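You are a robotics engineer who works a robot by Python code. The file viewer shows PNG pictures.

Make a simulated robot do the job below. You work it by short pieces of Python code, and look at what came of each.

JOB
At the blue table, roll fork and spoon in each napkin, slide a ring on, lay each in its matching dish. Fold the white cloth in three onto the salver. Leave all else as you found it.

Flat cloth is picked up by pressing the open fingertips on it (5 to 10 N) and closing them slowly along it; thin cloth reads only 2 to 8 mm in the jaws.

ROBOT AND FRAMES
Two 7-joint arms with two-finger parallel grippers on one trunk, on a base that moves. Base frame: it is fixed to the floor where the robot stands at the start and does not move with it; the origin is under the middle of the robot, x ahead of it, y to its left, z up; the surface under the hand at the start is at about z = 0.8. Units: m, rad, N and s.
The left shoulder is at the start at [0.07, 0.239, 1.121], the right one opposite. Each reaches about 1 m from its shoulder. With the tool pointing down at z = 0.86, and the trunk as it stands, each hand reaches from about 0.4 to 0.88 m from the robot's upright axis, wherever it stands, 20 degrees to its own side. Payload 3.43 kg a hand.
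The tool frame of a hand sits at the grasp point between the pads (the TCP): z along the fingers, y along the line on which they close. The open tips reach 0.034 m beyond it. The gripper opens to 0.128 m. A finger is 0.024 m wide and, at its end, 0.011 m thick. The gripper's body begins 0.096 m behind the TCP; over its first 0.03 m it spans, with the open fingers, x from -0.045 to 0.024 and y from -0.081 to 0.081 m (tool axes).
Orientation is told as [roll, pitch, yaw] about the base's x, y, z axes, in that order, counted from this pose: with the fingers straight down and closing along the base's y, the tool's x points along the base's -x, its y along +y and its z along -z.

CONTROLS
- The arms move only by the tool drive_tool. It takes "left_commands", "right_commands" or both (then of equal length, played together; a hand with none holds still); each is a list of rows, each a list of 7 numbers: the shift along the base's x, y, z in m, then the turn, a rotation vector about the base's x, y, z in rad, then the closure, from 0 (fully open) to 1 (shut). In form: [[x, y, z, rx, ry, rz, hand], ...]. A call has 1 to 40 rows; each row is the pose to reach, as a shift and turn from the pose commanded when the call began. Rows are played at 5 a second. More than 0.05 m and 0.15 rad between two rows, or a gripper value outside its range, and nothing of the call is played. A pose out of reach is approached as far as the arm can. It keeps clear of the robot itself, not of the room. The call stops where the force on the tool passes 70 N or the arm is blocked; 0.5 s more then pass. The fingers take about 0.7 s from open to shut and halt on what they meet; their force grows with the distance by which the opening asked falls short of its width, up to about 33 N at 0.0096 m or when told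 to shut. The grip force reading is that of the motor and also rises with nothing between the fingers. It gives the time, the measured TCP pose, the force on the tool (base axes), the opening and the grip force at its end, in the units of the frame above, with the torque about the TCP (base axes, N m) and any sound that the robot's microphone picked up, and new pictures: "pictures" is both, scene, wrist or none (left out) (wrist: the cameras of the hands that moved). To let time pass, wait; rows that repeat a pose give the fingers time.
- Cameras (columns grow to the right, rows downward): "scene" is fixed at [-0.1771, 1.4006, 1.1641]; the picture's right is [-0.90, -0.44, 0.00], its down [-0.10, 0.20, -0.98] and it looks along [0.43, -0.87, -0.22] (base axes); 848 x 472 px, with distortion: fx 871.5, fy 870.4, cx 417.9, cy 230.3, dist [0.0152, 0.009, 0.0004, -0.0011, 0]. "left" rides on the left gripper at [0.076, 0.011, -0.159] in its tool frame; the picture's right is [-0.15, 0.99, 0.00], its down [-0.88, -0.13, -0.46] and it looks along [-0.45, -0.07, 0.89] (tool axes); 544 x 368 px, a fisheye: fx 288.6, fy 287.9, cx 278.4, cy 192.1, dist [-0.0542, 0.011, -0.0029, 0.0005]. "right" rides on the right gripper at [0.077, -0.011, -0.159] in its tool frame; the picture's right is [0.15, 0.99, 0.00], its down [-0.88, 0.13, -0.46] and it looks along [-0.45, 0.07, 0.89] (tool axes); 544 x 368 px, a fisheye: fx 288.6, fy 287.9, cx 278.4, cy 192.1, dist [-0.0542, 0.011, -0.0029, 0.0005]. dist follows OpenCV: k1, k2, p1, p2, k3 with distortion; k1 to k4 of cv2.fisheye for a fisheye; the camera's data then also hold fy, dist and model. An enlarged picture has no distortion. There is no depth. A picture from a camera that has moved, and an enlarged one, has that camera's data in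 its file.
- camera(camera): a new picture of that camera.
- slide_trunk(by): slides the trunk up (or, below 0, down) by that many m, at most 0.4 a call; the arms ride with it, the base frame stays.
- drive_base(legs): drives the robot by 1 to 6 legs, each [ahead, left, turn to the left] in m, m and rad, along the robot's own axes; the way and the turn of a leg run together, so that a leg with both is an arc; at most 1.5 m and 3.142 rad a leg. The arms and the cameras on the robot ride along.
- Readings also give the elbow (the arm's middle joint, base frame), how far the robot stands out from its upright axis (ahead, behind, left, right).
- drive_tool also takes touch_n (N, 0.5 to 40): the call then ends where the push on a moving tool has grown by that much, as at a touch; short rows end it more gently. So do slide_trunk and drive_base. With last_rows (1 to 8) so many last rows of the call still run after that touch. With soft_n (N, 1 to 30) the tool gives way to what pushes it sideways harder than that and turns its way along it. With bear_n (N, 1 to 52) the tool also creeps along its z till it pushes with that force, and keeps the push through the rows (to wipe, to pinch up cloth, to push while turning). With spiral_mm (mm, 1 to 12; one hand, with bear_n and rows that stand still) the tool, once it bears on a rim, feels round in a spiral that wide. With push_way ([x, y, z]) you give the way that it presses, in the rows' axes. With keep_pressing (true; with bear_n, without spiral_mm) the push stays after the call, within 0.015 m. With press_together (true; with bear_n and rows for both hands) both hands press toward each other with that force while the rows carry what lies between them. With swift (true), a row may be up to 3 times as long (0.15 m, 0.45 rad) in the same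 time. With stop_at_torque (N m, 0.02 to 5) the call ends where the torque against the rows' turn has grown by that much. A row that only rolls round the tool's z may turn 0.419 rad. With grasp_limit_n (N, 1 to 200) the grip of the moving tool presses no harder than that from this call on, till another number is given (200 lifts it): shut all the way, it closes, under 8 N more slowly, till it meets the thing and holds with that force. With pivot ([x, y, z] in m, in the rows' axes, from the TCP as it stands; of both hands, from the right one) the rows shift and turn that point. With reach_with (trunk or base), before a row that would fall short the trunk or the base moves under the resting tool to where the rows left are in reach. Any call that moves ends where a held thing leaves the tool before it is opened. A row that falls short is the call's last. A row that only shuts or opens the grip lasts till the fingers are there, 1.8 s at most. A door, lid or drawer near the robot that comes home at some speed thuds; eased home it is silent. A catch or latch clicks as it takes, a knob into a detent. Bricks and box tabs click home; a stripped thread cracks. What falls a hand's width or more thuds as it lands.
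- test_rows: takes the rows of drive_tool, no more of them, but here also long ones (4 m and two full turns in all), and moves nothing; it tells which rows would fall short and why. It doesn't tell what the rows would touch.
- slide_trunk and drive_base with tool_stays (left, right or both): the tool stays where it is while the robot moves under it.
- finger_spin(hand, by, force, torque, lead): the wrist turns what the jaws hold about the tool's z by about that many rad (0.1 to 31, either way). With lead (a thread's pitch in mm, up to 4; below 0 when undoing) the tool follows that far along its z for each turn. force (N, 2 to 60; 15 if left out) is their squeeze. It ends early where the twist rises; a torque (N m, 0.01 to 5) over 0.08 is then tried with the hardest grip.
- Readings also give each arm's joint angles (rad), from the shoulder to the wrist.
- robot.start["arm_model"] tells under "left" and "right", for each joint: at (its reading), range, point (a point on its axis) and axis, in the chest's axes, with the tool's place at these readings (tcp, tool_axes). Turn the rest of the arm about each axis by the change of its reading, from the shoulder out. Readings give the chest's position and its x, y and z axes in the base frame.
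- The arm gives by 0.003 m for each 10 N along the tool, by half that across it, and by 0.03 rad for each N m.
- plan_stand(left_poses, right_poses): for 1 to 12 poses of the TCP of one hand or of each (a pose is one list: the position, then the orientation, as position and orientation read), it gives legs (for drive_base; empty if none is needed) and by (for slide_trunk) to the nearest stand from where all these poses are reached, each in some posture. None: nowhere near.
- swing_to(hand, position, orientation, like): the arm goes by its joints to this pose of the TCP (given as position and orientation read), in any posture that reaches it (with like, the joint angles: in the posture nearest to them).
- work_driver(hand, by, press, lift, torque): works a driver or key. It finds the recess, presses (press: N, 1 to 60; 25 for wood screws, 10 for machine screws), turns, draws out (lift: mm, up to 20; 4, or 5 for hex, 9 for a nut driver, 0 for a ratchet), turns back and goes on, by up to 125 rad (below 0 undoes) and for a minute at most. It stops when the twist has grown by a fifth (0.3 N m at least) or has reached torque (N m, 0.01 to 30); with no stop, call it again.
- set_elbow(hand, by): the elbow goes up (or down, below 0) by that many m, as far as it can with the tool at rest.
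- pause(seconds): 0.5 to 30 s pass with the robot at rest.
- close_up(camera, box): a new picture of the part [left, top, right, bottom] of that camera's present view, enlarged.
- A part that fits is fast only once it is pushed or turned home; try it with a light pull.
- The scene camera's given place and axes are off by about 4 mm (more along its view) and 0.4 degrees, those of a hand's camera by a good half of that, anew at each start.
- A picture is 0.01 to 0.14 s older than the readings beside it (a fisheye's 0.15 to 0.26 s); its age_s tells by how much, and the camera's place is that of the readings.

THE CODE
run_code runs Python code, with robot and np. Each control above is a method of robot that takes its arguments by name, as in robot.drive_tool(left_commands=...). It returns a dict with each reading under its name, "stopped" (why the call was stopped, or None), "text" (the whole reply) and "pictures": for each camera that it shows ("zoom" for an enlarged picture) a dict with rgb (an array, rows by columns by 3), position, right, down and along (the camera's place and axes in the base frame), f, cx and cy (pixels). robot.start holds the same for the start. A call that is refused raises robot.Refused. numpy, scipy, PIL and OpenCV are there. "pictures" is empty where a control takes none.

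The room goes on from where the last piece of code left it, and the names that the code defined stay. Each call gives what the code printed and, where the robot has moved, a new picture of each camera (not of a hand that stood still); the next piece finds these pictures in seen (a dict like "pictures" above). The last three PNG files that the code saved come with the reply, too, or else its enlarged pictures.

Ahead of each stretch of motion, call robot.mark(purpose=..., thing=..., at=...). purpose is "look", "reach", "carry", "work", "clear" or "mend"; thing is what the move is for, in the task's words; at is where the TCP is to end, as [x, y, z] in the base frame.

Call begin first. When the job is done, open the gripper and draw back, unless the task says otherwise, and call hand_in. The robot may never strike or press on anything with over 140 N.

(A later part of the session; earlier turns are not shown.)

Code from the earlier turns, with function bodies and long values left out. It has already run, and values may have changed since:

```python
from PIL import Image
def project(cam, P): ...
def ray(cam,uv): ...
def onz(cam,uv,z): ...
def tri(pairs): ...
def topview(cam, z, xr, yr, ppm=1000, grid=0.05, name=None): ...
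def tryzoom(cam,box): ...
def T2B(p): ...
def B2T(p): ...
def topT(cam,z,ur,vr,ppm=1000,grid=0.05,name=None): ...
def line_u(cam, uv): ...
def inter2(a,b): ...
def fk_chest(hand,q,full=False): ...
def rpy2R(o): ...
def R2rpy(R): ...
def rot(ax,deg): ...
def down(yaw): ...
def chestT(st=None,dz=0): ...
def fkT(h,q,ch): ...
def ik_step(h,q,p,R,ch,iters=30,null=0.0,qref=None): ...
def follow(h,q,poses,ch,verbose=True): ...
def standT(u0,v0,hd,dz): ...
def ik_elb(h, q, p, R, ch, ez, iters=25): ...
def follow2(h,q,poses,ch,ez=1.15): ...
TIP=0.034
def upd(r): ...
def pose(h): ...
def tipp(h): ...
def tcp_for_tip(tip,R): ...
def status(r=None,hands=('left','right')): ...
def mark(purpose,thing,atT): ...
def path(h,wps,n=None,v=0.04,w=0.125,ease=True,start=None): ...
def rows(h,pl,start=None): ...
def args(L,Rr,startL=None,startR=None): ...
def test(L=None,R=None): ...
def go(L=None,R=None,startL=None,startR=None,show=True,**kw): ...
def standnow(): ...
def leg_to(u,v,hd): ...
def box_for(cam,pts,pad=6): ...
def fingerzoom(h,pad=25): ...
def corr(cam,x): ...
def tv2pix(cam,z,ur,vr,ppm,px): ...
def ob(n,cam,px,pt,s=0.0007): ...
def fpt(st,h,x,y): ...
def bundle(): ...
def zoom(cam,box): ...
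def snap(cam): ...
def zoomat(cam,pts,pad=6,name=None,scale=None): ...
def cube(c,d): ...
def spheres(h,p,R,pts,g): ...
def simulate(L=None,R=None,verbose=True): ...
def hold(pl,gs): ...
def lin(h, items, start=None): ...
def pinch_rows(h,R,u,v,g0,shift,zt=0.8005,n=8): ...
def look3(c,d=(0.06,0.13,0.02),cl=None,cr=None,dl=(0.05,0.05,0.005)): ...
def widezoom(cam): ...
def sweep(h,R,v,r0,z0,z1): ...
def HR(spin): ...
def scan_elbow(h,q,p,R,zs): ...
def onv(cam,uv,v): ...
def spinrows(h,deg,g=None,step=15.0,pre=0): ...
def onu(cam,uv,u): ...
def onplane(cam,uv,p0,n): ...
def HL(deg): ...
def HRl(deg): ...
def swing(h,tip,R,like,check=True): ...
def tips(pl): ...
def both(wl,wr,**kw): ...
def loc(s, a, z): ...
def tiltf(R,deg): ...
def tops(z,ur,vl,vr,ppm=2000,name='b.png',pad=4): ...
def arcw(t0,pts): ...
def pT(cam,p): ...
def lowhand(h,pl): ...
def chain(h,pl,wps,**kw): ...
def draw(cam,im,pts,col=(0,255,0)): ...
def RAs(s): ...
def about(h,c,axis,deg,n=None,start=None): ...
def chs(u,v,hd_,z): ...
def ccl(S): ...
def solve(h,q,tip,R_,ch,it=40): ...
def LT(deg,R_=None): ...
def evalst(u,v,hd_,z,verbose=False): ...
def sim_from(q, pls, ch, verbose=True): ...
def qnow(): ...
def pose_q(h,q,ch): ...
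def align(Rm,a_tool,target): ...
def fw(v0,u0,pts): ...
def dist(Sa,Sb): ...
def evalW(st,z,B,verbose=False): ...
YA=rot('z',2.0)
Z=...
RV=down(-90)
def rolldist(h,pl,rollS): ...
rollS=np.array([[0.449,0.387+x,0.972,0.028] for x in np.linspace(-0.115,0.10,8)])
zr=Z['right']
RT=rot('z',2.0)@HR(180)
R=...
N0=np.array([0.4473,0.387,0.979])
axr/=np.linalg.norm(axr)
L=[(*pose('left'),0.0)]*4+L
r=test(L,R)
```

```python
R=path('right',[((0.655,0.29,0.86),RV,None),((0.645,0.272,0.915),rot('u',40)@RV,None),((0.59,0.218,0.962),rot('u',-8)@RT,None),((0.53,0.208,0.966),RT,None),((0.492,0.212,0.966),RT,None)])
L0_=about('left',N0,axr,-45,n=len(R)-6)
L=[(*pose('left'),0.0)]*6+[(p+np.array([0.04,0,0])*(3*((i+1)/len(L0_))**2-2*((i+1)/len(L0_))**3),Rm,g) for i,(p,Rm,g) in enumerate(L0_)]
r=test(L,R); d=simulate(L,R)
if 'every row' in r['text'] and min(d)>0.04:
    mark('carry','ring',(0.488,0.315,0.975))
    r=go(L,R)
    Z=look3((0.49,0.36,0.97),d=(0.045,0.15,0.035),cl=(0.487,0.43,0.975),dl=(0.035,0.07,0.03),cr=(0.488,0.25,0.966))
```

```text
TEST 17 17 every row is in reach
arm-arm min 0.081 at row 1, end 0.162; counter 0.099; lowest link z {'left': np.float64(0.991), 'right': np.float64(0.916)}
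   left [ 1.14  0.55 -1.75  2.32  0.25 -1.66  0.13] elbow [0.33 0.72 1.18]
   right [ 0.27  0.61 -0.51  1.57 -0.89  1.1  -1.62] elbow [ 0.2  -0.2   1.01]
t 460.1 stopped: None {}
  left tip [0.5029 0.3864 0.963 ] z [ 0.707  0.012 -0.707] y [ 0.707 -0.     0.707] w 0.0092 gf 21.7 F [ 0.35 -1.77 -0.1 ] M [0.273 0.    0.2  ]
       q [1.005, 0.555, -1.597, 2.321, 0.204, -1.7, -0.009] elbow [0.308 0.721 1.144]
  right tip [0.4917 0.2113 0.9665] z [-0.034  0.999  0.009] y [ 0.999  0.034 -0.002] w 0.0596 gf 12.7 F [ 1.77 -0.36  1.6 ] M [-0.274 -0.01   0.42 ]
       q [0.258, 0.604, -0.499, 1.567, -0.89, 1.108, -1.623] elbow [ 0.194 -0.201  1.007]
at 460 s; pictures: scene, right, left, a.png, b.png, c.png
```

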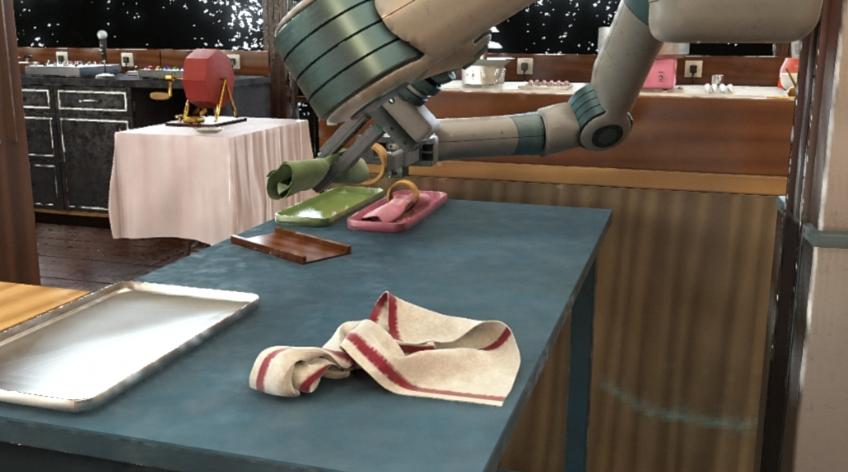

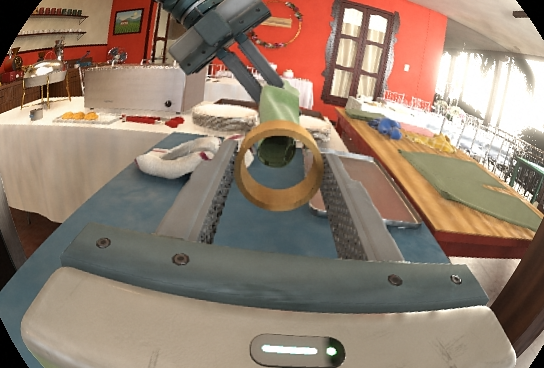

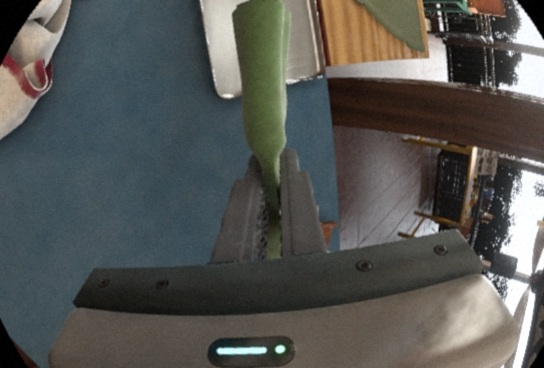

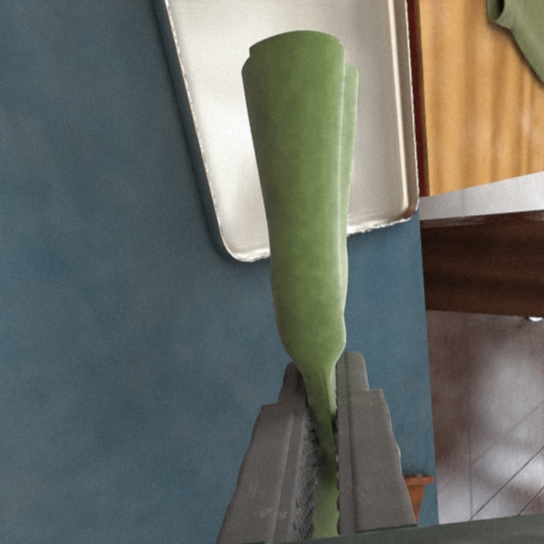

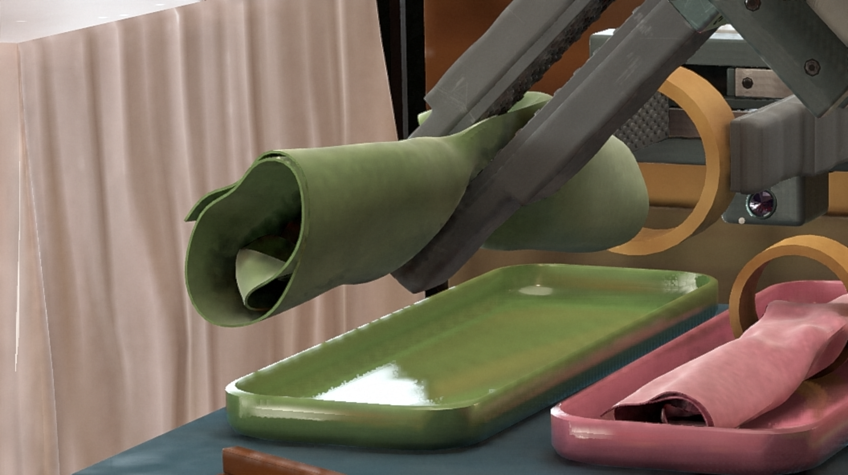

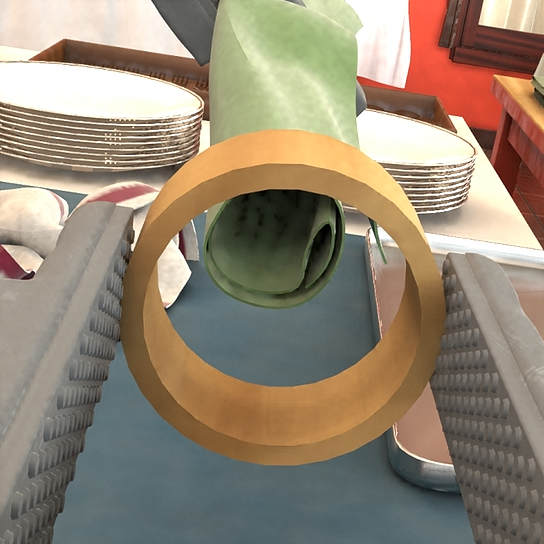

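```python
zr=Z['right']; zs=Z['scene']
p,res=tri([(zr,(206,240)),(zs,(650,200))]); print(np.round(B2T(p),4),res)
for px in [(206,240),(345,235),(280,307),(385,263),(370,220),(300,190)]:
    print(px,np.round(onv(zr,px,0.247)[0],4),np.round(onv(zr,px,0.24)[0],4))
vr=tipp('right')[1]+0.011
for px in [(157,265),(410,275),(283,386)]:
    print('front bore',px,np.round(onv(zr,px,vr)[0],4))
for px in [(650,200),(612,137),(615,248)]: print('scene',px,np.round(onv(zs,px,0.247)[0],4))
for px in [(530,92),(490,247),(420,115)]: print('scene mid',px,np.round(onv(zs,px,0.372)[0],4))
zr2=zoomat('right',cube((0.488,0.33,0.98),(0.04,0.05,0.02)),name='a.png')
```

```text
[0.472  0.2556 0.9591] [4.1443785852096615e-05, 4.14437858518901e-05]
(206, 240) [0.4726 0.247  0.9619] [0.473  0.24   0.9643]
(345, 235) [0.504 0.247 0.968] [0.5034 0.24   0.9702]
(280, 307) [0.4918 0.247  0.9483] [0.4916 0.24   0.951 ]
(385, 263) [0.5142 0.247  0.9628] [0.5134 0.24   0.9651]
(370, 220) [0.509  0.247  0.9724] [0.5083 0.24   0.9744]
(300, 190) [0.4922 0.247  0.9768] [0.4921 0.24   0.9787]
front bore (157, 265) [0.4646 0.2223 0.9633]
front bore (410, 275) [0.5169 0.2223 0.9692]
front bore (283, 386) [0.4945 0.2223 0.9398]
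scene (650, 200) [0.4752 0.247  0.9576]
scene (612, 137) [0.488  0.247  0.9772]
scene (615, 248) [0.4874 0.247  0.9413]
scene mid (530, 92) [0.4642 0.372  1.0085]
scene mid (490, 247) [0.4774 0.372  0.9628]
scene mid (420, 115) [0.4987 0.372  1.0003]
at 460 s; pictures: a.png
```

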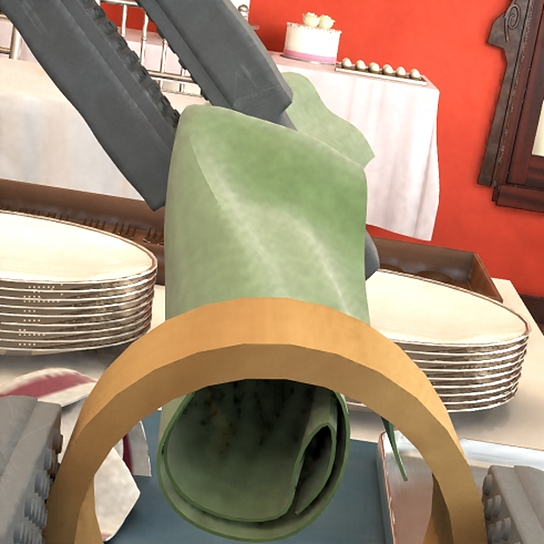

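```python
R=path('right',[((0.494,0.226,0.9622),RT,None,2),((0.4942,0.243,0.9615),RT,None,2),((0.494,0.27,0.9625),RT,None,3)],v=0.012)
r=test(None,R)
if 'every row' in r['text']:
    mark('work','ring',(0.487,0.32,0.978))
    r=go(None,R); status(hands=['left'])
    zr=zoomat('right',cube((0.492,0.27,0.968),(0.05,0.05,0.005)),name='a.png')
```

```text
TEST 0 9 every row is in reach
t 462.4 stopped: None {}
  right tip [0.4941 0.2712 0.9621] z [-0.034  0.999 -0.   ] y [0.999 0.034 0.   ] w 0.0596 gf 12.9 F [ 1.3  -0.09  1.6 ] M [-0.255 -0.013  0.33 ]
       q [0.297, 0.522, -0.565, 1.573, -0.972, 1.025, -1.581] elbow [ 0.209 -0.168  0.994]
t 462.4 stopped: None {}
  left tip [0.503  0.3867 0.963 ] z [ 0.707  0.012 -0.707] y [ 0.707 -0.     0.707] w 0.0092 gf 21.8 F [ 0.25 -1.75  0.  ] M [ 0.281 -0.011  0.21 ]
       q [1.005, 0.555, -1.597, 2.321, 0.204, -1.702, -0.007] elbow [0.308 0.721 1.144]
at 462 s; pictures: scene, right, a.png
```

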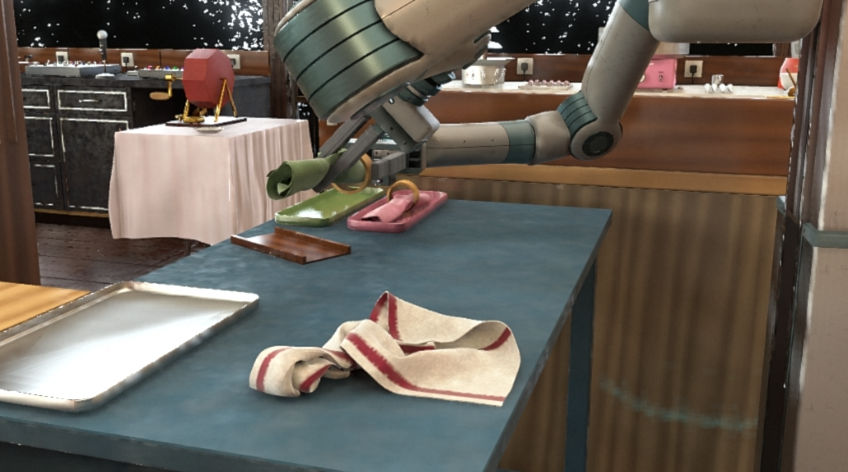

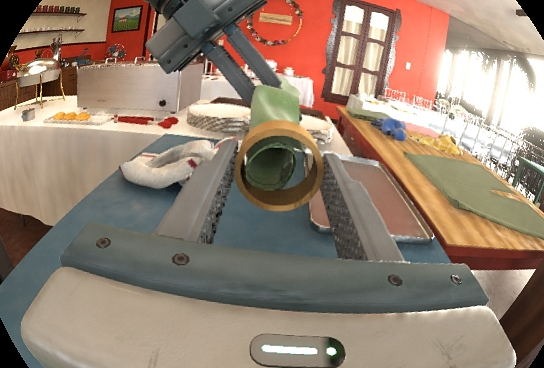

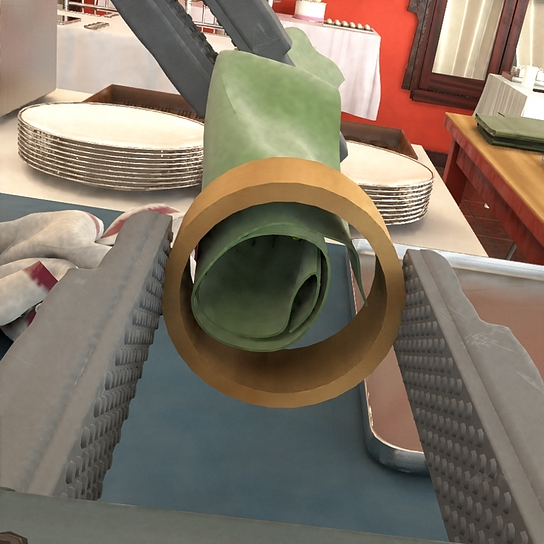

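```python
R=path('right',[((0.4905,0.315,0.9715),RT,None),((0.486,0.354,0.980),RT,None)],v=0.012)
r=test(None,R); d=simulate(None,R)
if 'every row' in r['text']:
    r=go(None,R,touch_n=3.5); status(hands=['left'])
    Z=look3((0.49,0.37,0.975),d=(0.045,0.14,0.035),cl=(0.487,0.43,0.975),dl=(0.04,0.07,0.02),cr=(0.487,0.32,0.975))
```

```text
TEST 0 9 every row is in reach
arm-arm min 0.020 at row 8, end 0.020; counter 0.138; lowest link z {'left': np.float64(0.991), 'right': np.float64(0.913)}
   left [ 1.03  0.56 -1.63  2.31  0.22 -1.68  0.02] elbow [0.31 0.72 1.15]
   right [ 0.35  0.42 -0.67  1.62 -1.09  0.89 -1.47] elbow [ 0.23 -0.13  0.98]
t 466.3 stopped: None {}
  right tip [0.4858 0.3541 0.9804] z [-0.034  0.999 -0.   ] y [ 0.999  0.034 -0.002] w 0.0596 gf 12.7 F [ 1.26 -0.39  1.2 ] M [-0.195 -0.022  0.34 ]
       q [0.349, 0.428, -0.663, 1.632, -1.091, 0.885, -1.47] elbow [ 0.227 -0.127  0.983]
t 466.3 stopped: None {}
  left tip [0.503 0.387 0.963] z [ 0.707  0.012 -0.707] y [ 0.707 -0.     0.707] w 0.0092 gf 22.4 F [ 0.25 -1.75  0.1 ] M [0.274 0.01  0.2  ]
       q [1.005, 0.555, -1.597, 2.321, 0.204, -1.702, -0.007] elbow [0.308 0.721 1.144]
at 466 s; pictures: scene, right, a.png, b.png, c.png
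```

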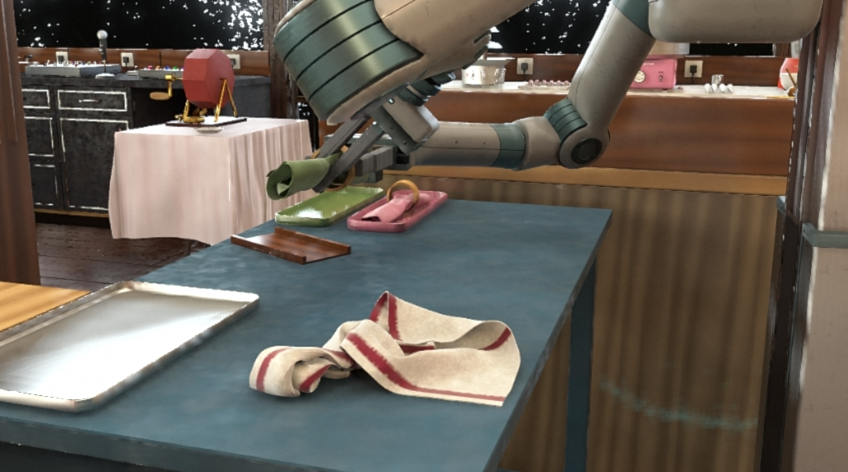

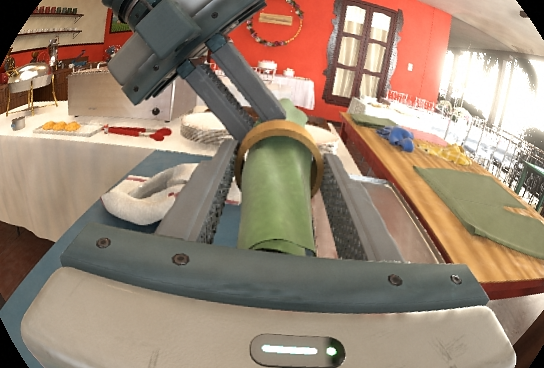

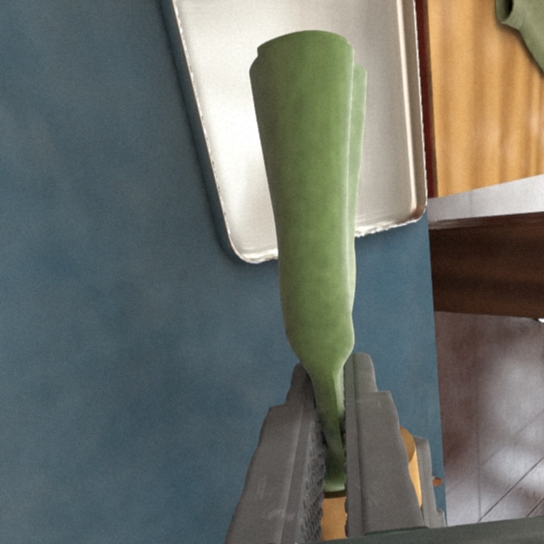

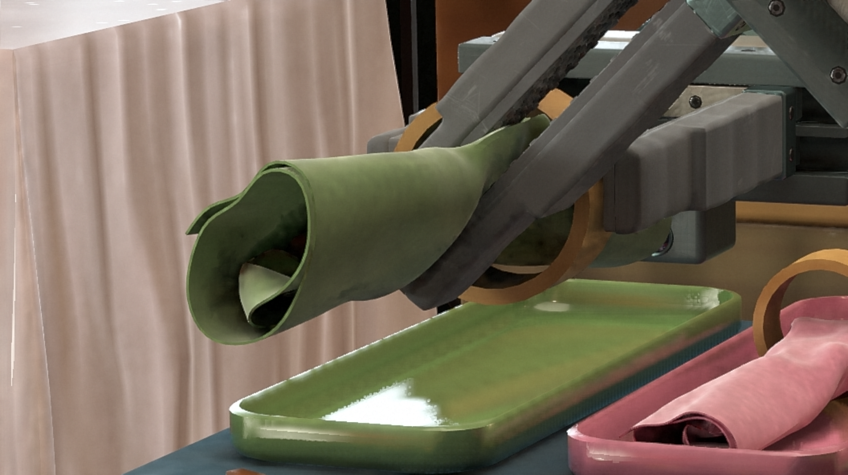

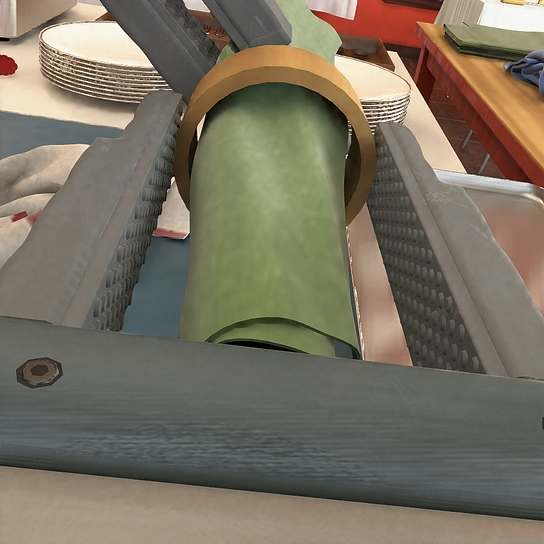

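```python
tr=tipp('right')
Ra=lin('right',[(tr+[0,0.003,-0.001],RT,None),(tr+[0,0.006,-0.004],RT,None),(tr+[0,0.006,-0.008],RT,None),(None,None,0.066),(None,None,0.08),(tr+[0.0005,-0.008,-0.008],None,0.086)])
R=chain('right',Ra,[((0.490,0.28,0.97),RT,0.086),((0.495,0.22,0.978),RT,0.08)],v=0.03)
r=test(None,R); d=simulate(None,R)
if 'every row' in r['text'] and min(d)>0.005:
    mark('clear','ring',R[-1][0])
    r=go(None,R); status(hands=['left'])
    Z=look3((0.49,0.37,0.97),d=(0.045,0.14,0.04),cl=(0.487,0.43,0.975),dl=(0.04,0.07,0.02),cr=(0.487,0.32,0.97))
```

```text
TEST 0 12 every row is in reach
arm-arm min 0.014 at row 1, end 0.147; counter 0.102; lowest link z {'left': np.float64(0.991), 'right': np.float64(0.918)}
   left [ 1.05  0.56 -1.64  2.31  0.22 -1.68  0.03] elbow [0.31 0.72 1.16]
   right [ 0.28  0.6  -0.51  1.59 -0.91  1.08 -1.58] elbow [ 0.2  -0.2   1.01]
t 469.7 stopped: None {}
  right tip [0.4948 0.219  0.978 ] z [-0.032  0.999  0.002] y [0.999 0.032 0.003] w 0.0818 gf 0.0 F [1.63 0.06 1.5 ] M [-0.223 -0.008  0.38 ]
       q [0.272, 0.604, -0.504, 1.597, -0.909, 1.084, -1.588] elbow [ 0.199 -0.201  1.008]
t 469.7 stopped: None {}
  left tip [0.5031 0.3864 0.9631] z [ 0.707  0.012 -0.707] y [ 0.707 -0.     0.707] w 0.0092 gf 21.5 F [ 0.32 -1.97  0.1 ] M [0.299 0.037 0.23 ]
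       q [1.005, 0.555, -1.597, 2.321, 0.204, -1.702, -0.009] elbow [0.308 0.721 1.144]
at 470 s; pictures: scene, right, a.png, b.png, c.png
```

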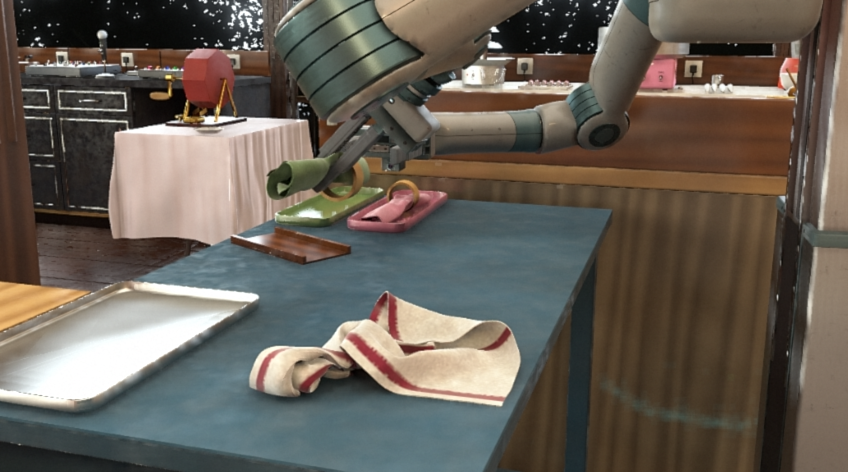

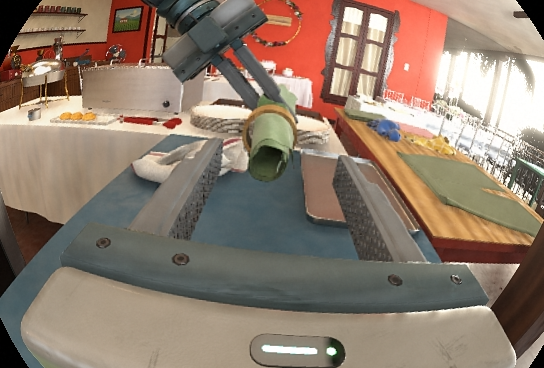

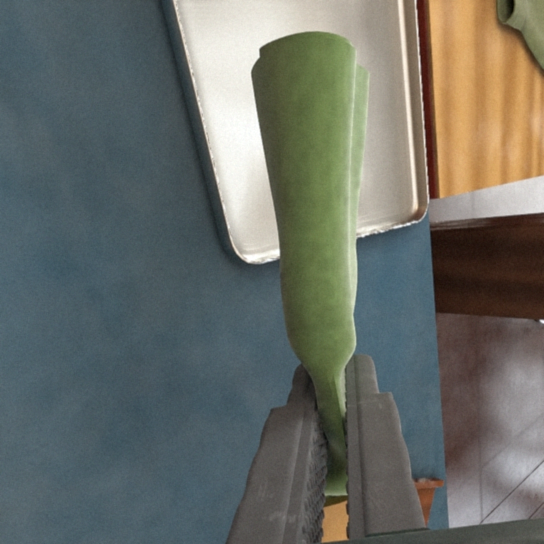

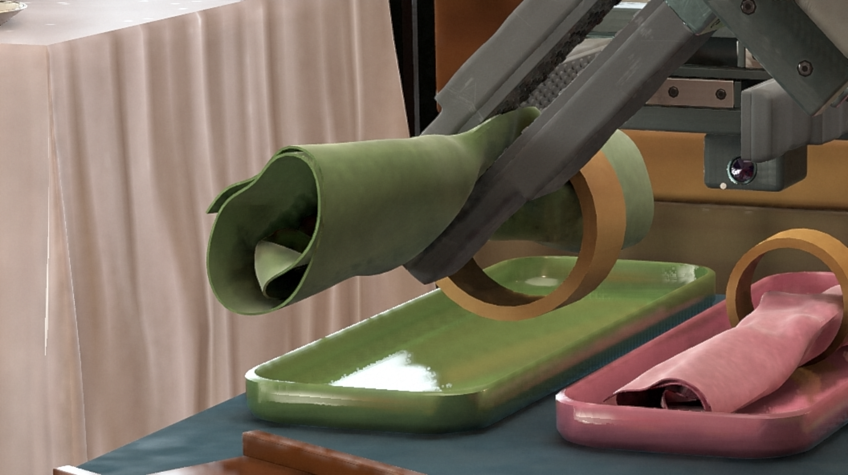

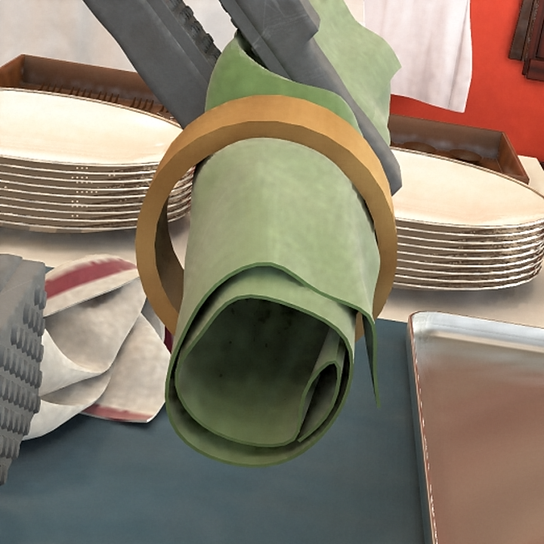

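```python
zr=Z['right']
for v_ in (0.32,0.33,0.34,0.35):
    a=onv(zr,(136,235),v_)[0]; b=onv(zr,(397,240),v_)[0]; print(v_,round(np.linalg.norm(a-b),4),np.round((a+b)/2,4))
SD=(-0.02,0.19,-30.0); s0=standnow()
def torel(pT,st_from,st_to):  # place now that rides to pT at st_to
    return np.array([st_from[0],st_from[1],0])+rot('z',st_from[2]-st_to[2])@(np.array(pT)-np.array([st_to[0],st_to[1],0]))
park=torel((0.25,-0.22,1.04),s0,SD); print(park)
R=path('right',[((0.485,0.19,1.02),rot('u',-35)@RT,0.06),(park,down(-90),0.04)])
r=test(None,R); d=simulate(None,R)
Q=sim_from(qnow(),{'right':R},chestT(),verbose=False)
ch2=chs(*SD,chestT()[1][2]); sL=pose_q('left',Q['left'],ch2); print('left rides to',np.round(sL[0],3))
L=path('left',[((0.70,-0.12,0.925),LT(42),None),((0.728,-0.176,0.865),LT(38),None),((0.728,-0.176,0.815),LT(38),None)],start=sL)
sim_from(Q,{'left':L},ch2)
```

```text
0.32 0.0586 [0.4818 0.32   0.9707]
0.33 0.0606 [0.4815 0.33   0.9679]
0.34 0.0626 [0.4813 0.34   0.9652]
0.35 0.0646 [0.481  0.35   0.9624]
[0.4171 0.0698 1.04  ]
TEST 0 15 every row is in reach
arm-arm min 0.147 at row 1, end 0.192; counter 0.043; lowest link z {'left': np.float64(0.991), 'right': np.float64(0.944)}
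   left [ 1.05  0.56 -1.65  2.31  0.22 -1.67  0.04] elbow [0.32 0.72 1.16]
   right [ 1.28  0.87 -1.34  2.34 -1.7   1.71 -0.04] elbow [ 0.37 -0.26  1.27]
left rides to [ 0.484 -0.002  0.991]
arms 0.156 counter R 0.103 L 0.139 {'left': np.float64(0.0), 'right': np.float64(0.0)}
    left [ 1.05 -0.05 -1.46  0.72  0.42 -1.19  0.  ] elbow [0.46 0.13 1.14]
    right [ 1.39  0.88 -1.48  2.34 -1.68  1.62 -0.02] elbow [ 0.03 -0.47  1.3 ]
at 470 s; pictures: scene
```

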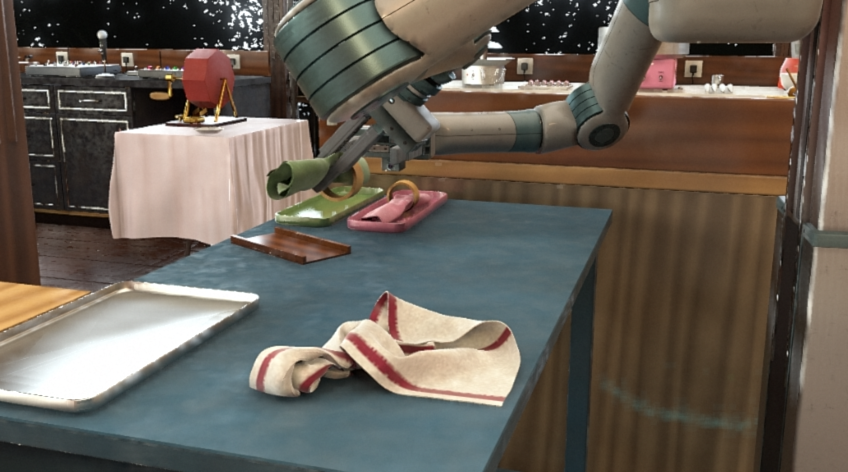

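```python
for w1 in [((0.54,0.205,1.03),-45),((0.55,0.215,1.05),-55),((0.52,0.21,1.06),-50)]:
    R=path('right',[(w1[0],rot('u',w1[1])@RT,0.06),(park,down(-90),0.04)])
    d=simulate(None,R); print(len(R),rolldist('right',R,rollS+[0.04,0,0,0.01]).min())
```

```text
arm-arm min 0.149 at row 0, end 0.192; counter 0.067; lowest link z {'left': np.float64(0.991), 'right': np.float64(0.944)}
   left [ 1.05  0.56 -1.65  2.31  0.22 -1.67  0.04] elbow [0.32 0.72 1.16]
   right [ 1.31  0.87 -1.37  2.34 -1.7   1.69 -0.03] elbow [ 0.37 -0.26  1.28]
15 0.021
arm-arm min 0.142 at row 8, end 0.192; counter 0.069; lowest link z {'left': np.float64(0.991), 'right': np.float64(0.946)}
   left [ 1.05  0.56 -1.65  2.31  0.22 -1.67  0.04] elbow [0.32 0.72 1.16]
   right [ 1.32  0.87 -1.39  2.34 -1.69  1.67 -0.03] elbow [ 0.37 -0.26  1.28]
15 0.022
arm-arm min 0.134 at row 6, end 0.192; counter 0.058; lowest link z {'left': np.float64(0.991), 'right': np.float64(0.947)}
   left [ 1.05  0.56 -1.65  2.31  0.22 -1.67  0.04] elbow [0.32 0.72 1.16]
   right [ 1.32  0.87 -1.38  2.34 -1.7   1.68 -0.03] elbow [ 0.37 -0.26  1.28]
15 0.025
at 470 s; pictures: none, as the robot has not moved
```

```python
R=path('right',[((0.545,0.208,1.04),rot('u',-50)@RT,0.06),(park,down(-90),0.04)])
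r=test(None,R)
if 'every row' in r['text']:
    mark('clear','ring',park+[0,0,TIP])
    r=go(None,R); Q=qnow(); ok=True
    for f in (0,0.33,0.66,1):
        s=np.array(s0)+(np.array(SD)-np.array(s0))*f; c=chs(*s,chestT()[1][2])
        p,Rm,pts,_=fkT('right',Q['right'],c); cc=ccl(spheres('right',p,Rm,pts,0.04)); ok&=cc>0.06; print(f,round(cc,3),np.round(pts[3],2),np.round(p,2))
    if ok:
        mark('carry','green napkin roll',(0.707,-0.177,0.845))
        r=upd(robot.drive_base(legs=[leg_to(*SD)])); status(r); print(standnow(),chestT()[1])
        zs=zoomat('scene',cube(tipp('left'),(0.10,0.13,0.05)),name='a.png')
        zl=zoomat('left',cube(tipp('left')+rot('z',-35)@np.array([-0.01,0.05,0.01]),(0.05,0.06,0.03)),name='b.png')
```

```text
TEST 0 15 every row is in reach
t 473.2 stopped: None {}
  right tip [0.418  0.0702 1.0398] z [-0.    -0.003 -1.   ] y [ 1.    -0.003  0.   ] w 0.0418 gf 0.0 F [ 0.42  0.14 -0.3 ] M [-0.025  0.105  0.02 ]
       q [1.211, 0.857, -1.246, 2.346, -1.71, 1.77, -0.037] elbow [ 0.368 -0.258  1.251]
0 0.168 [ 0.37 -0.26  1.25] [0.42 0.07 1.08]
0.33 0.144 [ 0.27 -0.35  1.25] [ 0.38 -0.04  1.08]
0.66 0.144 [ 0.15 -0.42  1.25] [ 0.32 -0.14  1.08]
1 0.115 [ 0.02 -0.46  1.25] [ 0.25 -0.22  1.08]
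t 481.3 stopped: None {}
  left tip [ 0.5052 -0.0096  0.9633] z [ 0.58  -0.395 -0.712] y [ 0.581 -0.412  0.702] w 0.0092 gf 22.8 F [-1.1  -1.96  0.3 ] M [ 0.353 -0.072  0.27 ]
       q [1.014, 0.555, -1.599, 2.323, 0.218, -1.702, -0.002] elbow [0.541 0.376 1.146]
  right tip [ 0.2524 -0.2185  1.0402] z [-0.005 -0.002 -1.   ] y [ 0.815 -0.58  -0.003] w 0.0418 gf 0.0 F [ 0.3  -0.04 -0.2 ] M [0.02  0.068 0.02 ]
       q [1.213, 0.857, -1.246, 2.344, -1.705, 1.772, -0.037] elbow [ 0.022 -0.458  1.251]
(np.float64(-0.019718364316114397), np.float64(0.19512064500892004), np.float64(-29.765157457046264)) [-0.0136  0.1887  1.3475]
at 482 s; pictures: scene, right, left, a.png, b.png
```

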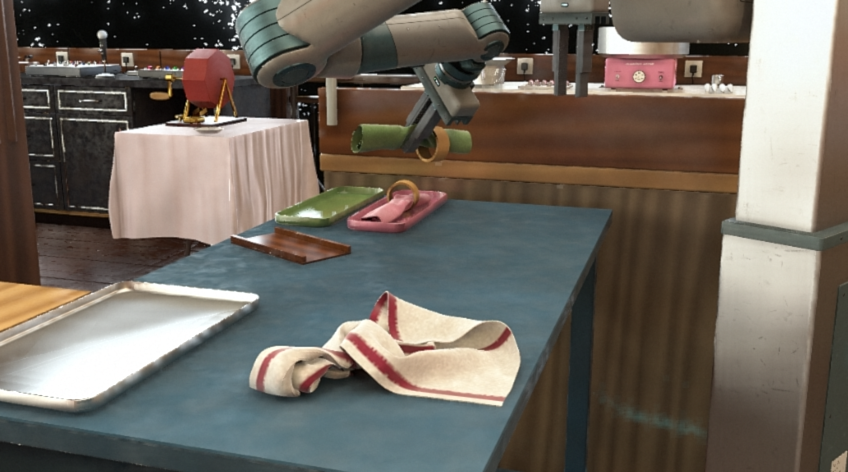

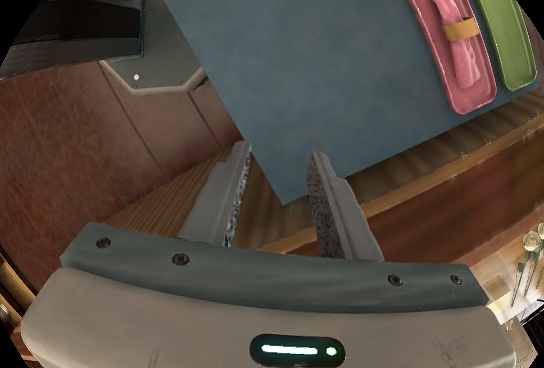

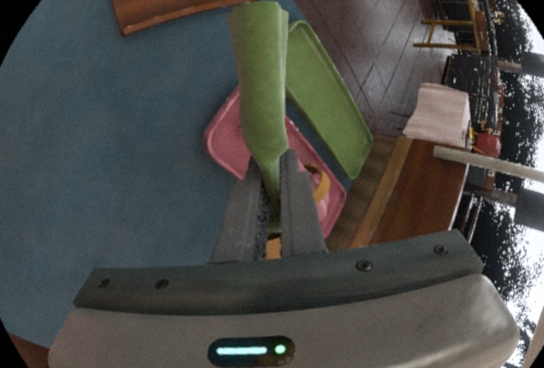

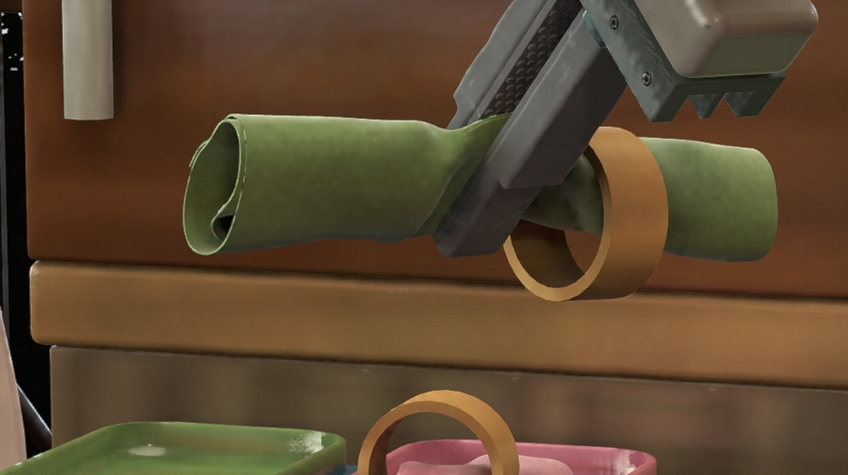

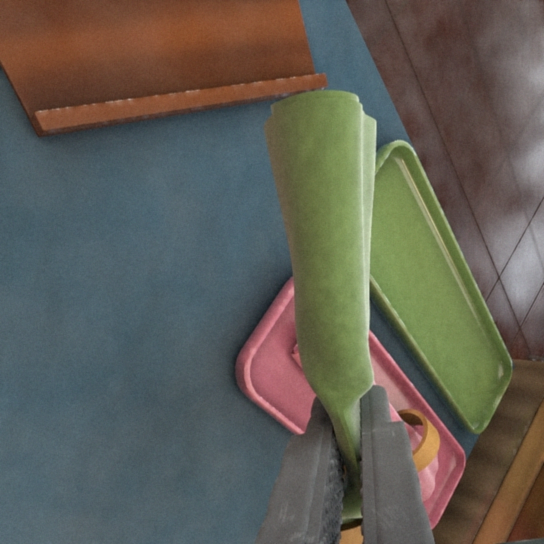

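```python
zo=np.array([0.707,0.012,-0.707]); yo=np.array([0.707,0.0,0.707]); Ro=np.column_stack([np.cross(yo,zo),yo,zo])
a_tool=Ro.T@np.array([-0.02,1,0.03]); a_tool/=np.linalg.norm(a_tool); print(a_tool)
RP=align(LT(30),a_tool,(0,1,0)); RPu=align(LT(34),a_tool,(0.05,1,-0.08))
PG=np.array([0.728,-0.176,0.820])
L=path('left',[((0.68,-0.125,0.94),RPu,None),((0.725,-0.172,0.895),RP,None),(PG+[0,0,0.04],RP,None,2)],v=0.025,w=0.07)
r=test(chain('left',L,[(PG,RP,None)]),None); d=simulate(chain('left',L,[(PG,RP,None)]),None)
```

```text
[ 0.9997  0.0071 -0.0233]
TEST 19 0 every row is in reach
arm-arm min 0.150 at row 5, end 0.223; counter 0.119; lowest link z {'left': np.float64(0.884), 'right': np.float64(1.154)}
   left [ 1.07 -0.05 -1.35  0.67  0.55 -1.17 -0.15] elbow [0.46 0.13 1.15]
   right [ 1.42  0.87 -1.51  2.33 -1.67  1.6  -0.02] elbow [ 0.03 -0.47  1.3 ]
at 482 s; pictures: scene
```

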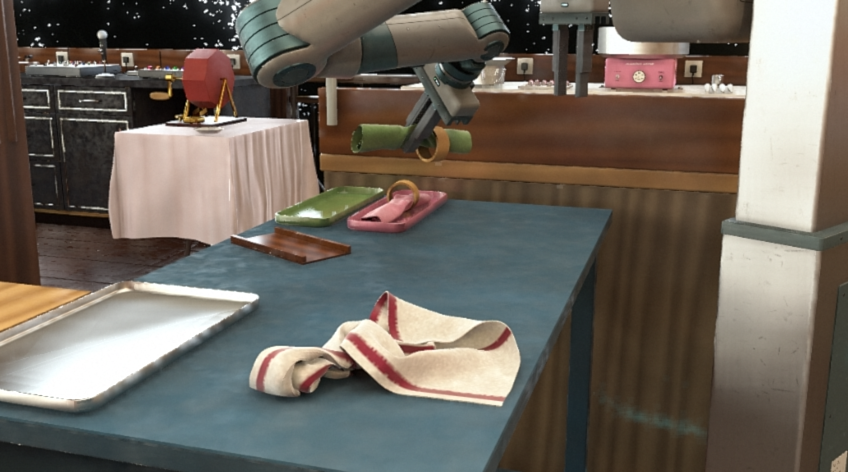

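```python
if 'every row' in r['text']:
    r=go(L,None)
    Z=look3((0.69,-0.18,0.85),d=(0.10,0.17,0.045),cl=(0.715,-0.12,0.84),dl=(0.06,0.10,0.02),cr=(0.66,-0.25,0.84))
```

```text
t 486.2 stopped: None {}
  left tip [ 0.7284 -0.1762  0.8602] z [ 0.495 -0.024 -0.869] y [0.869 0.005 0.495] w 0.0092 gf 23.5 F [-0.57 -1.84 -0.6 ] M [ 0.27 -0.09  0.17]
       q [1.1, 0.009, -1.314, 0.838, 0.539, -1.302, -0.138] elbow [0.482 0.148 1.161]
at 492 s; pictures: scene, left, a.png, b.png, c.png
```

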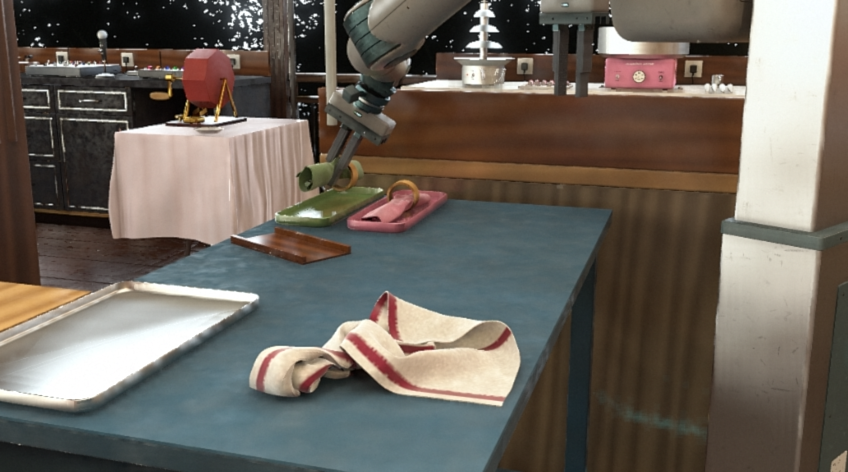

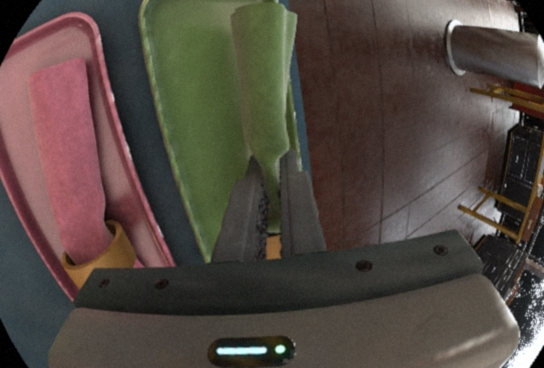

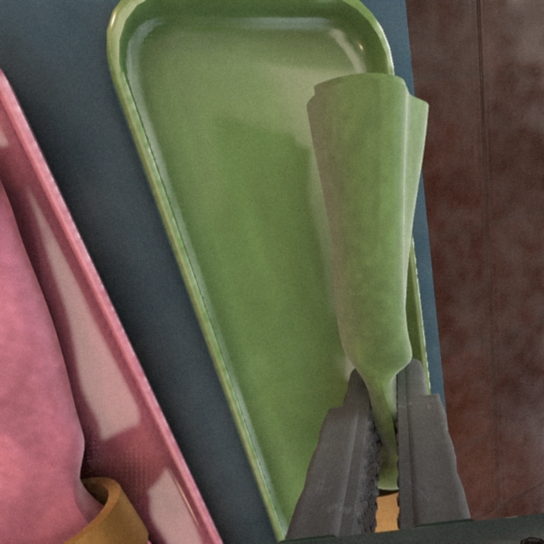

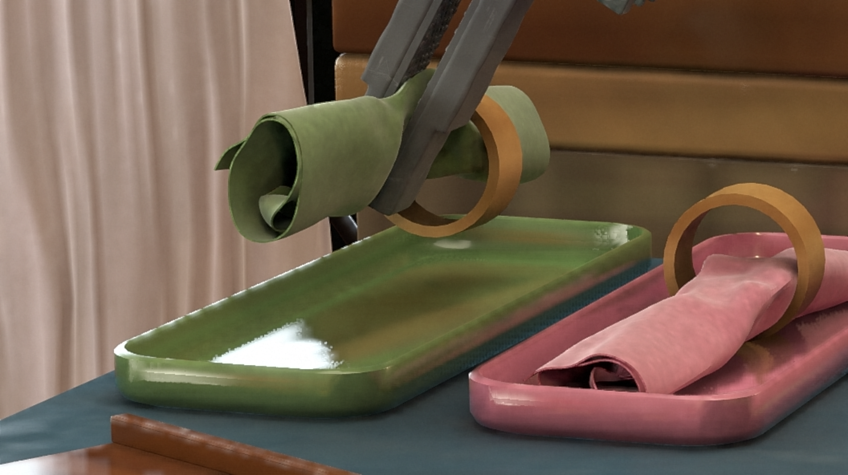

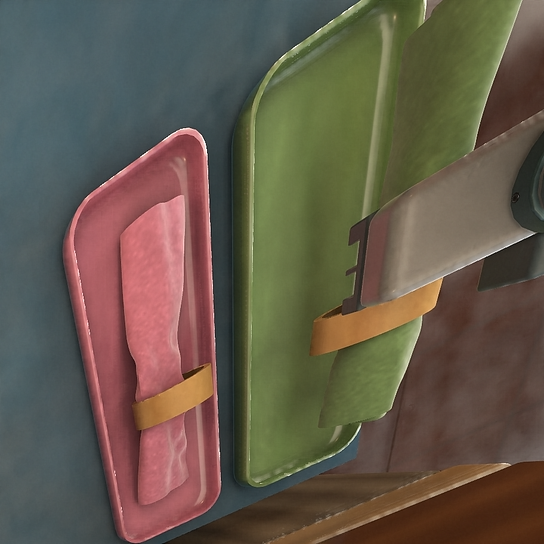

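```python
zs=Z['scene']; zr=Z['right']; zl=Z['left']
for nm,a,b in [('ring near side, front edge',(497,150),(313,320)),('ring near side, rear edge',(522,150),(310,358)),('handle end near side',(549,150),(320,425))]:
    p,res=tri([(zs,a),(zr,b)]); print(nm,np.round(B2T(p),4),np.round(res,4))
p,res=tri([(zs,(300,170)),(zl,(307,103))]); print('head end',np.round(B2T(p),4),np.round(res,4))
for nm,px in [('pink ring',(134,402)),('pink ring',(136,431))]: print(nm,np.round(B2T(onz(zr,px,0.838)[0]),4))
for nm,px in [('pink ends',(140,503)),('pink ends',(120,236))]: print(nm,np.round(B2T(onz(zr,px,0.812)[0]),4))
```

```text
ring near side, front edge [ 0.6733 -0.1977  0.8716] [0.0074 0.0074]
ring near side, rear edge [ 0.675  -0.2269  0.8681] [0.006 0.006]
handle end near side [ 0.692  -0.2937  0.8598] [0.0019 0.0019]
head end [ 0.7062 -0.0689  0.8866] [0.0017 0.0017]
pink ring [ 0.5386 -0.1903  0.838 ]
pink ring [ 0.537  -0.2175  0.838 ]
pink ends [ 0.5477 -0.3035  0.812 ]
pink ends [ 0.5607 -0.0583  0.812 ]
at 492 s; pictures: none, as the robot has not moved
```

```python
PG=np.array([0.727,-0.176,0.8175])
L=path('left',[(PG,RP,None)],v=0.008)
r=go(L,None,touch_n=3.5)
Z=look3((0.69,-0.18,0.835),d=(0.10,0.17,0.035),cl=(0.715,-0.12,0.82),dl=(0.06,0.10,0.02),cr=(0.66,-0.25,0.83))
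```

```text
t 494.5 stopped: None {}
  left tip [ 0.7264 -0.1765  0.8172] z [ 0.501 -0.025 -0.865] y [0.865 0.008 0.501] w 0.0092 gf 23.7 F [-0.47 -1.85 -0.6 ] M [ 0.26  -0.089  0.17 ]
       q [1.056, -0.038, -1.323, 0.712, 0.503, -1.197, -0.14] elbow [0.464 0.135 1.145]
at 495 s; pictures: scene, left, a.png, b.png, c.png
```

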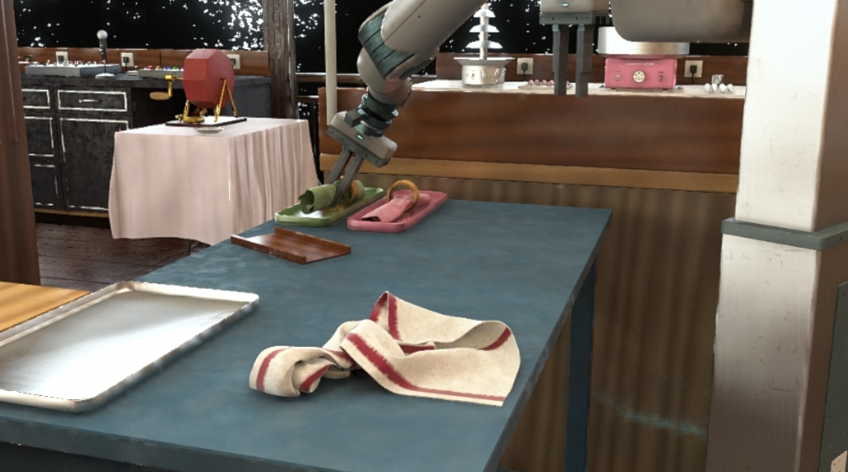

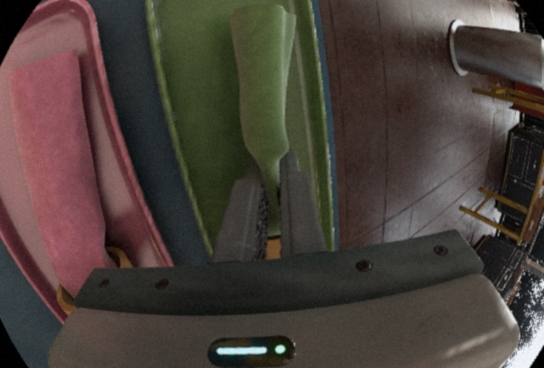

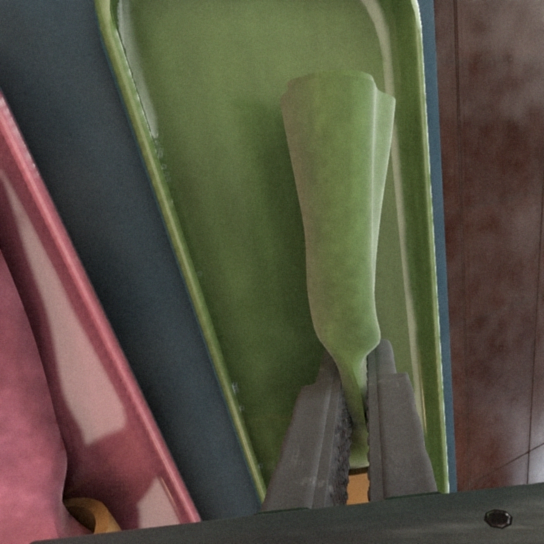

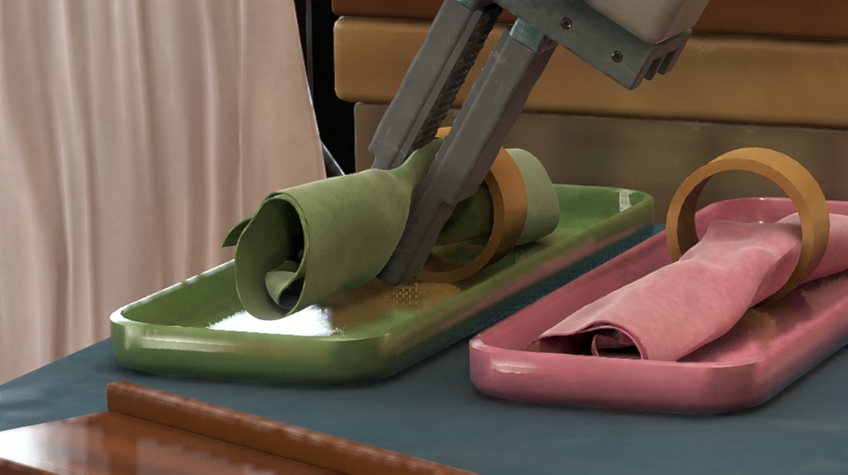

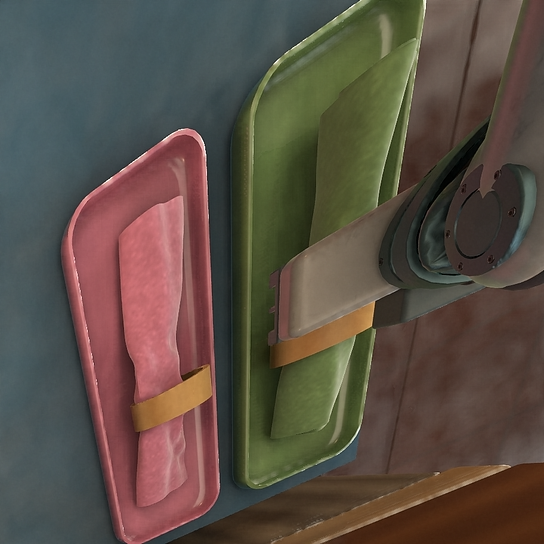

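```python
t0_=PG.copy(); y_=RP[:,1]; z_=RP[:,2]
L=lin('left',[(t0_+0.0025*y_,RP,0.015),(t0_+0.005*y_,None,0.019),(t0_+0.008*y_-0.001*z_,None,0.025),(t0_+0.012*y_-0.003*z_,None,0.033),(t0_+0.015*y_-0.008*z_,None,0.042),(t0_+0.017*y_-0.018*z_,None,0.048)])
L=chain('left',L,[(t0_+0.018*y_-0.05*z_,RP,0.05),(t0_+np.array([-0.04,0.04,0.125]),LT(25),0.05)],v=0.022)
r=test(L,None)
if 'every row' in r['text']:
    mark('clear','green napkin roll',L[-1][0])
    r=go(L,None)
    Z=look3((0.65,-0.18,0.83),d=(0.13,0.17,0.035),cl=(0.70,-0.14,0.82),dl=(0.08,0.13,0.02),cr=(0.66,-0.25,0.83))
```

```text
TEST 13 0 every row is in reach
t 498.1 stopped: None {}
  left tip [ 0.6869 -0.1353  0.9431] z [ 0.43  -0.002 -0.903] y [0.903 0.    0.43 ] w 0.0507 gf 0.0 F [-0.18 -1.89 -1.2 ] M [ 0.268 -0.171  0.13 ]
       q [1.154, 0.171, -1.283, 1.26, 0.668, -1.606, -0.058] elbow [0.525 0.205 1.184]
at 498 s; pictures: scene, left, a.png, b.png, c.png
```

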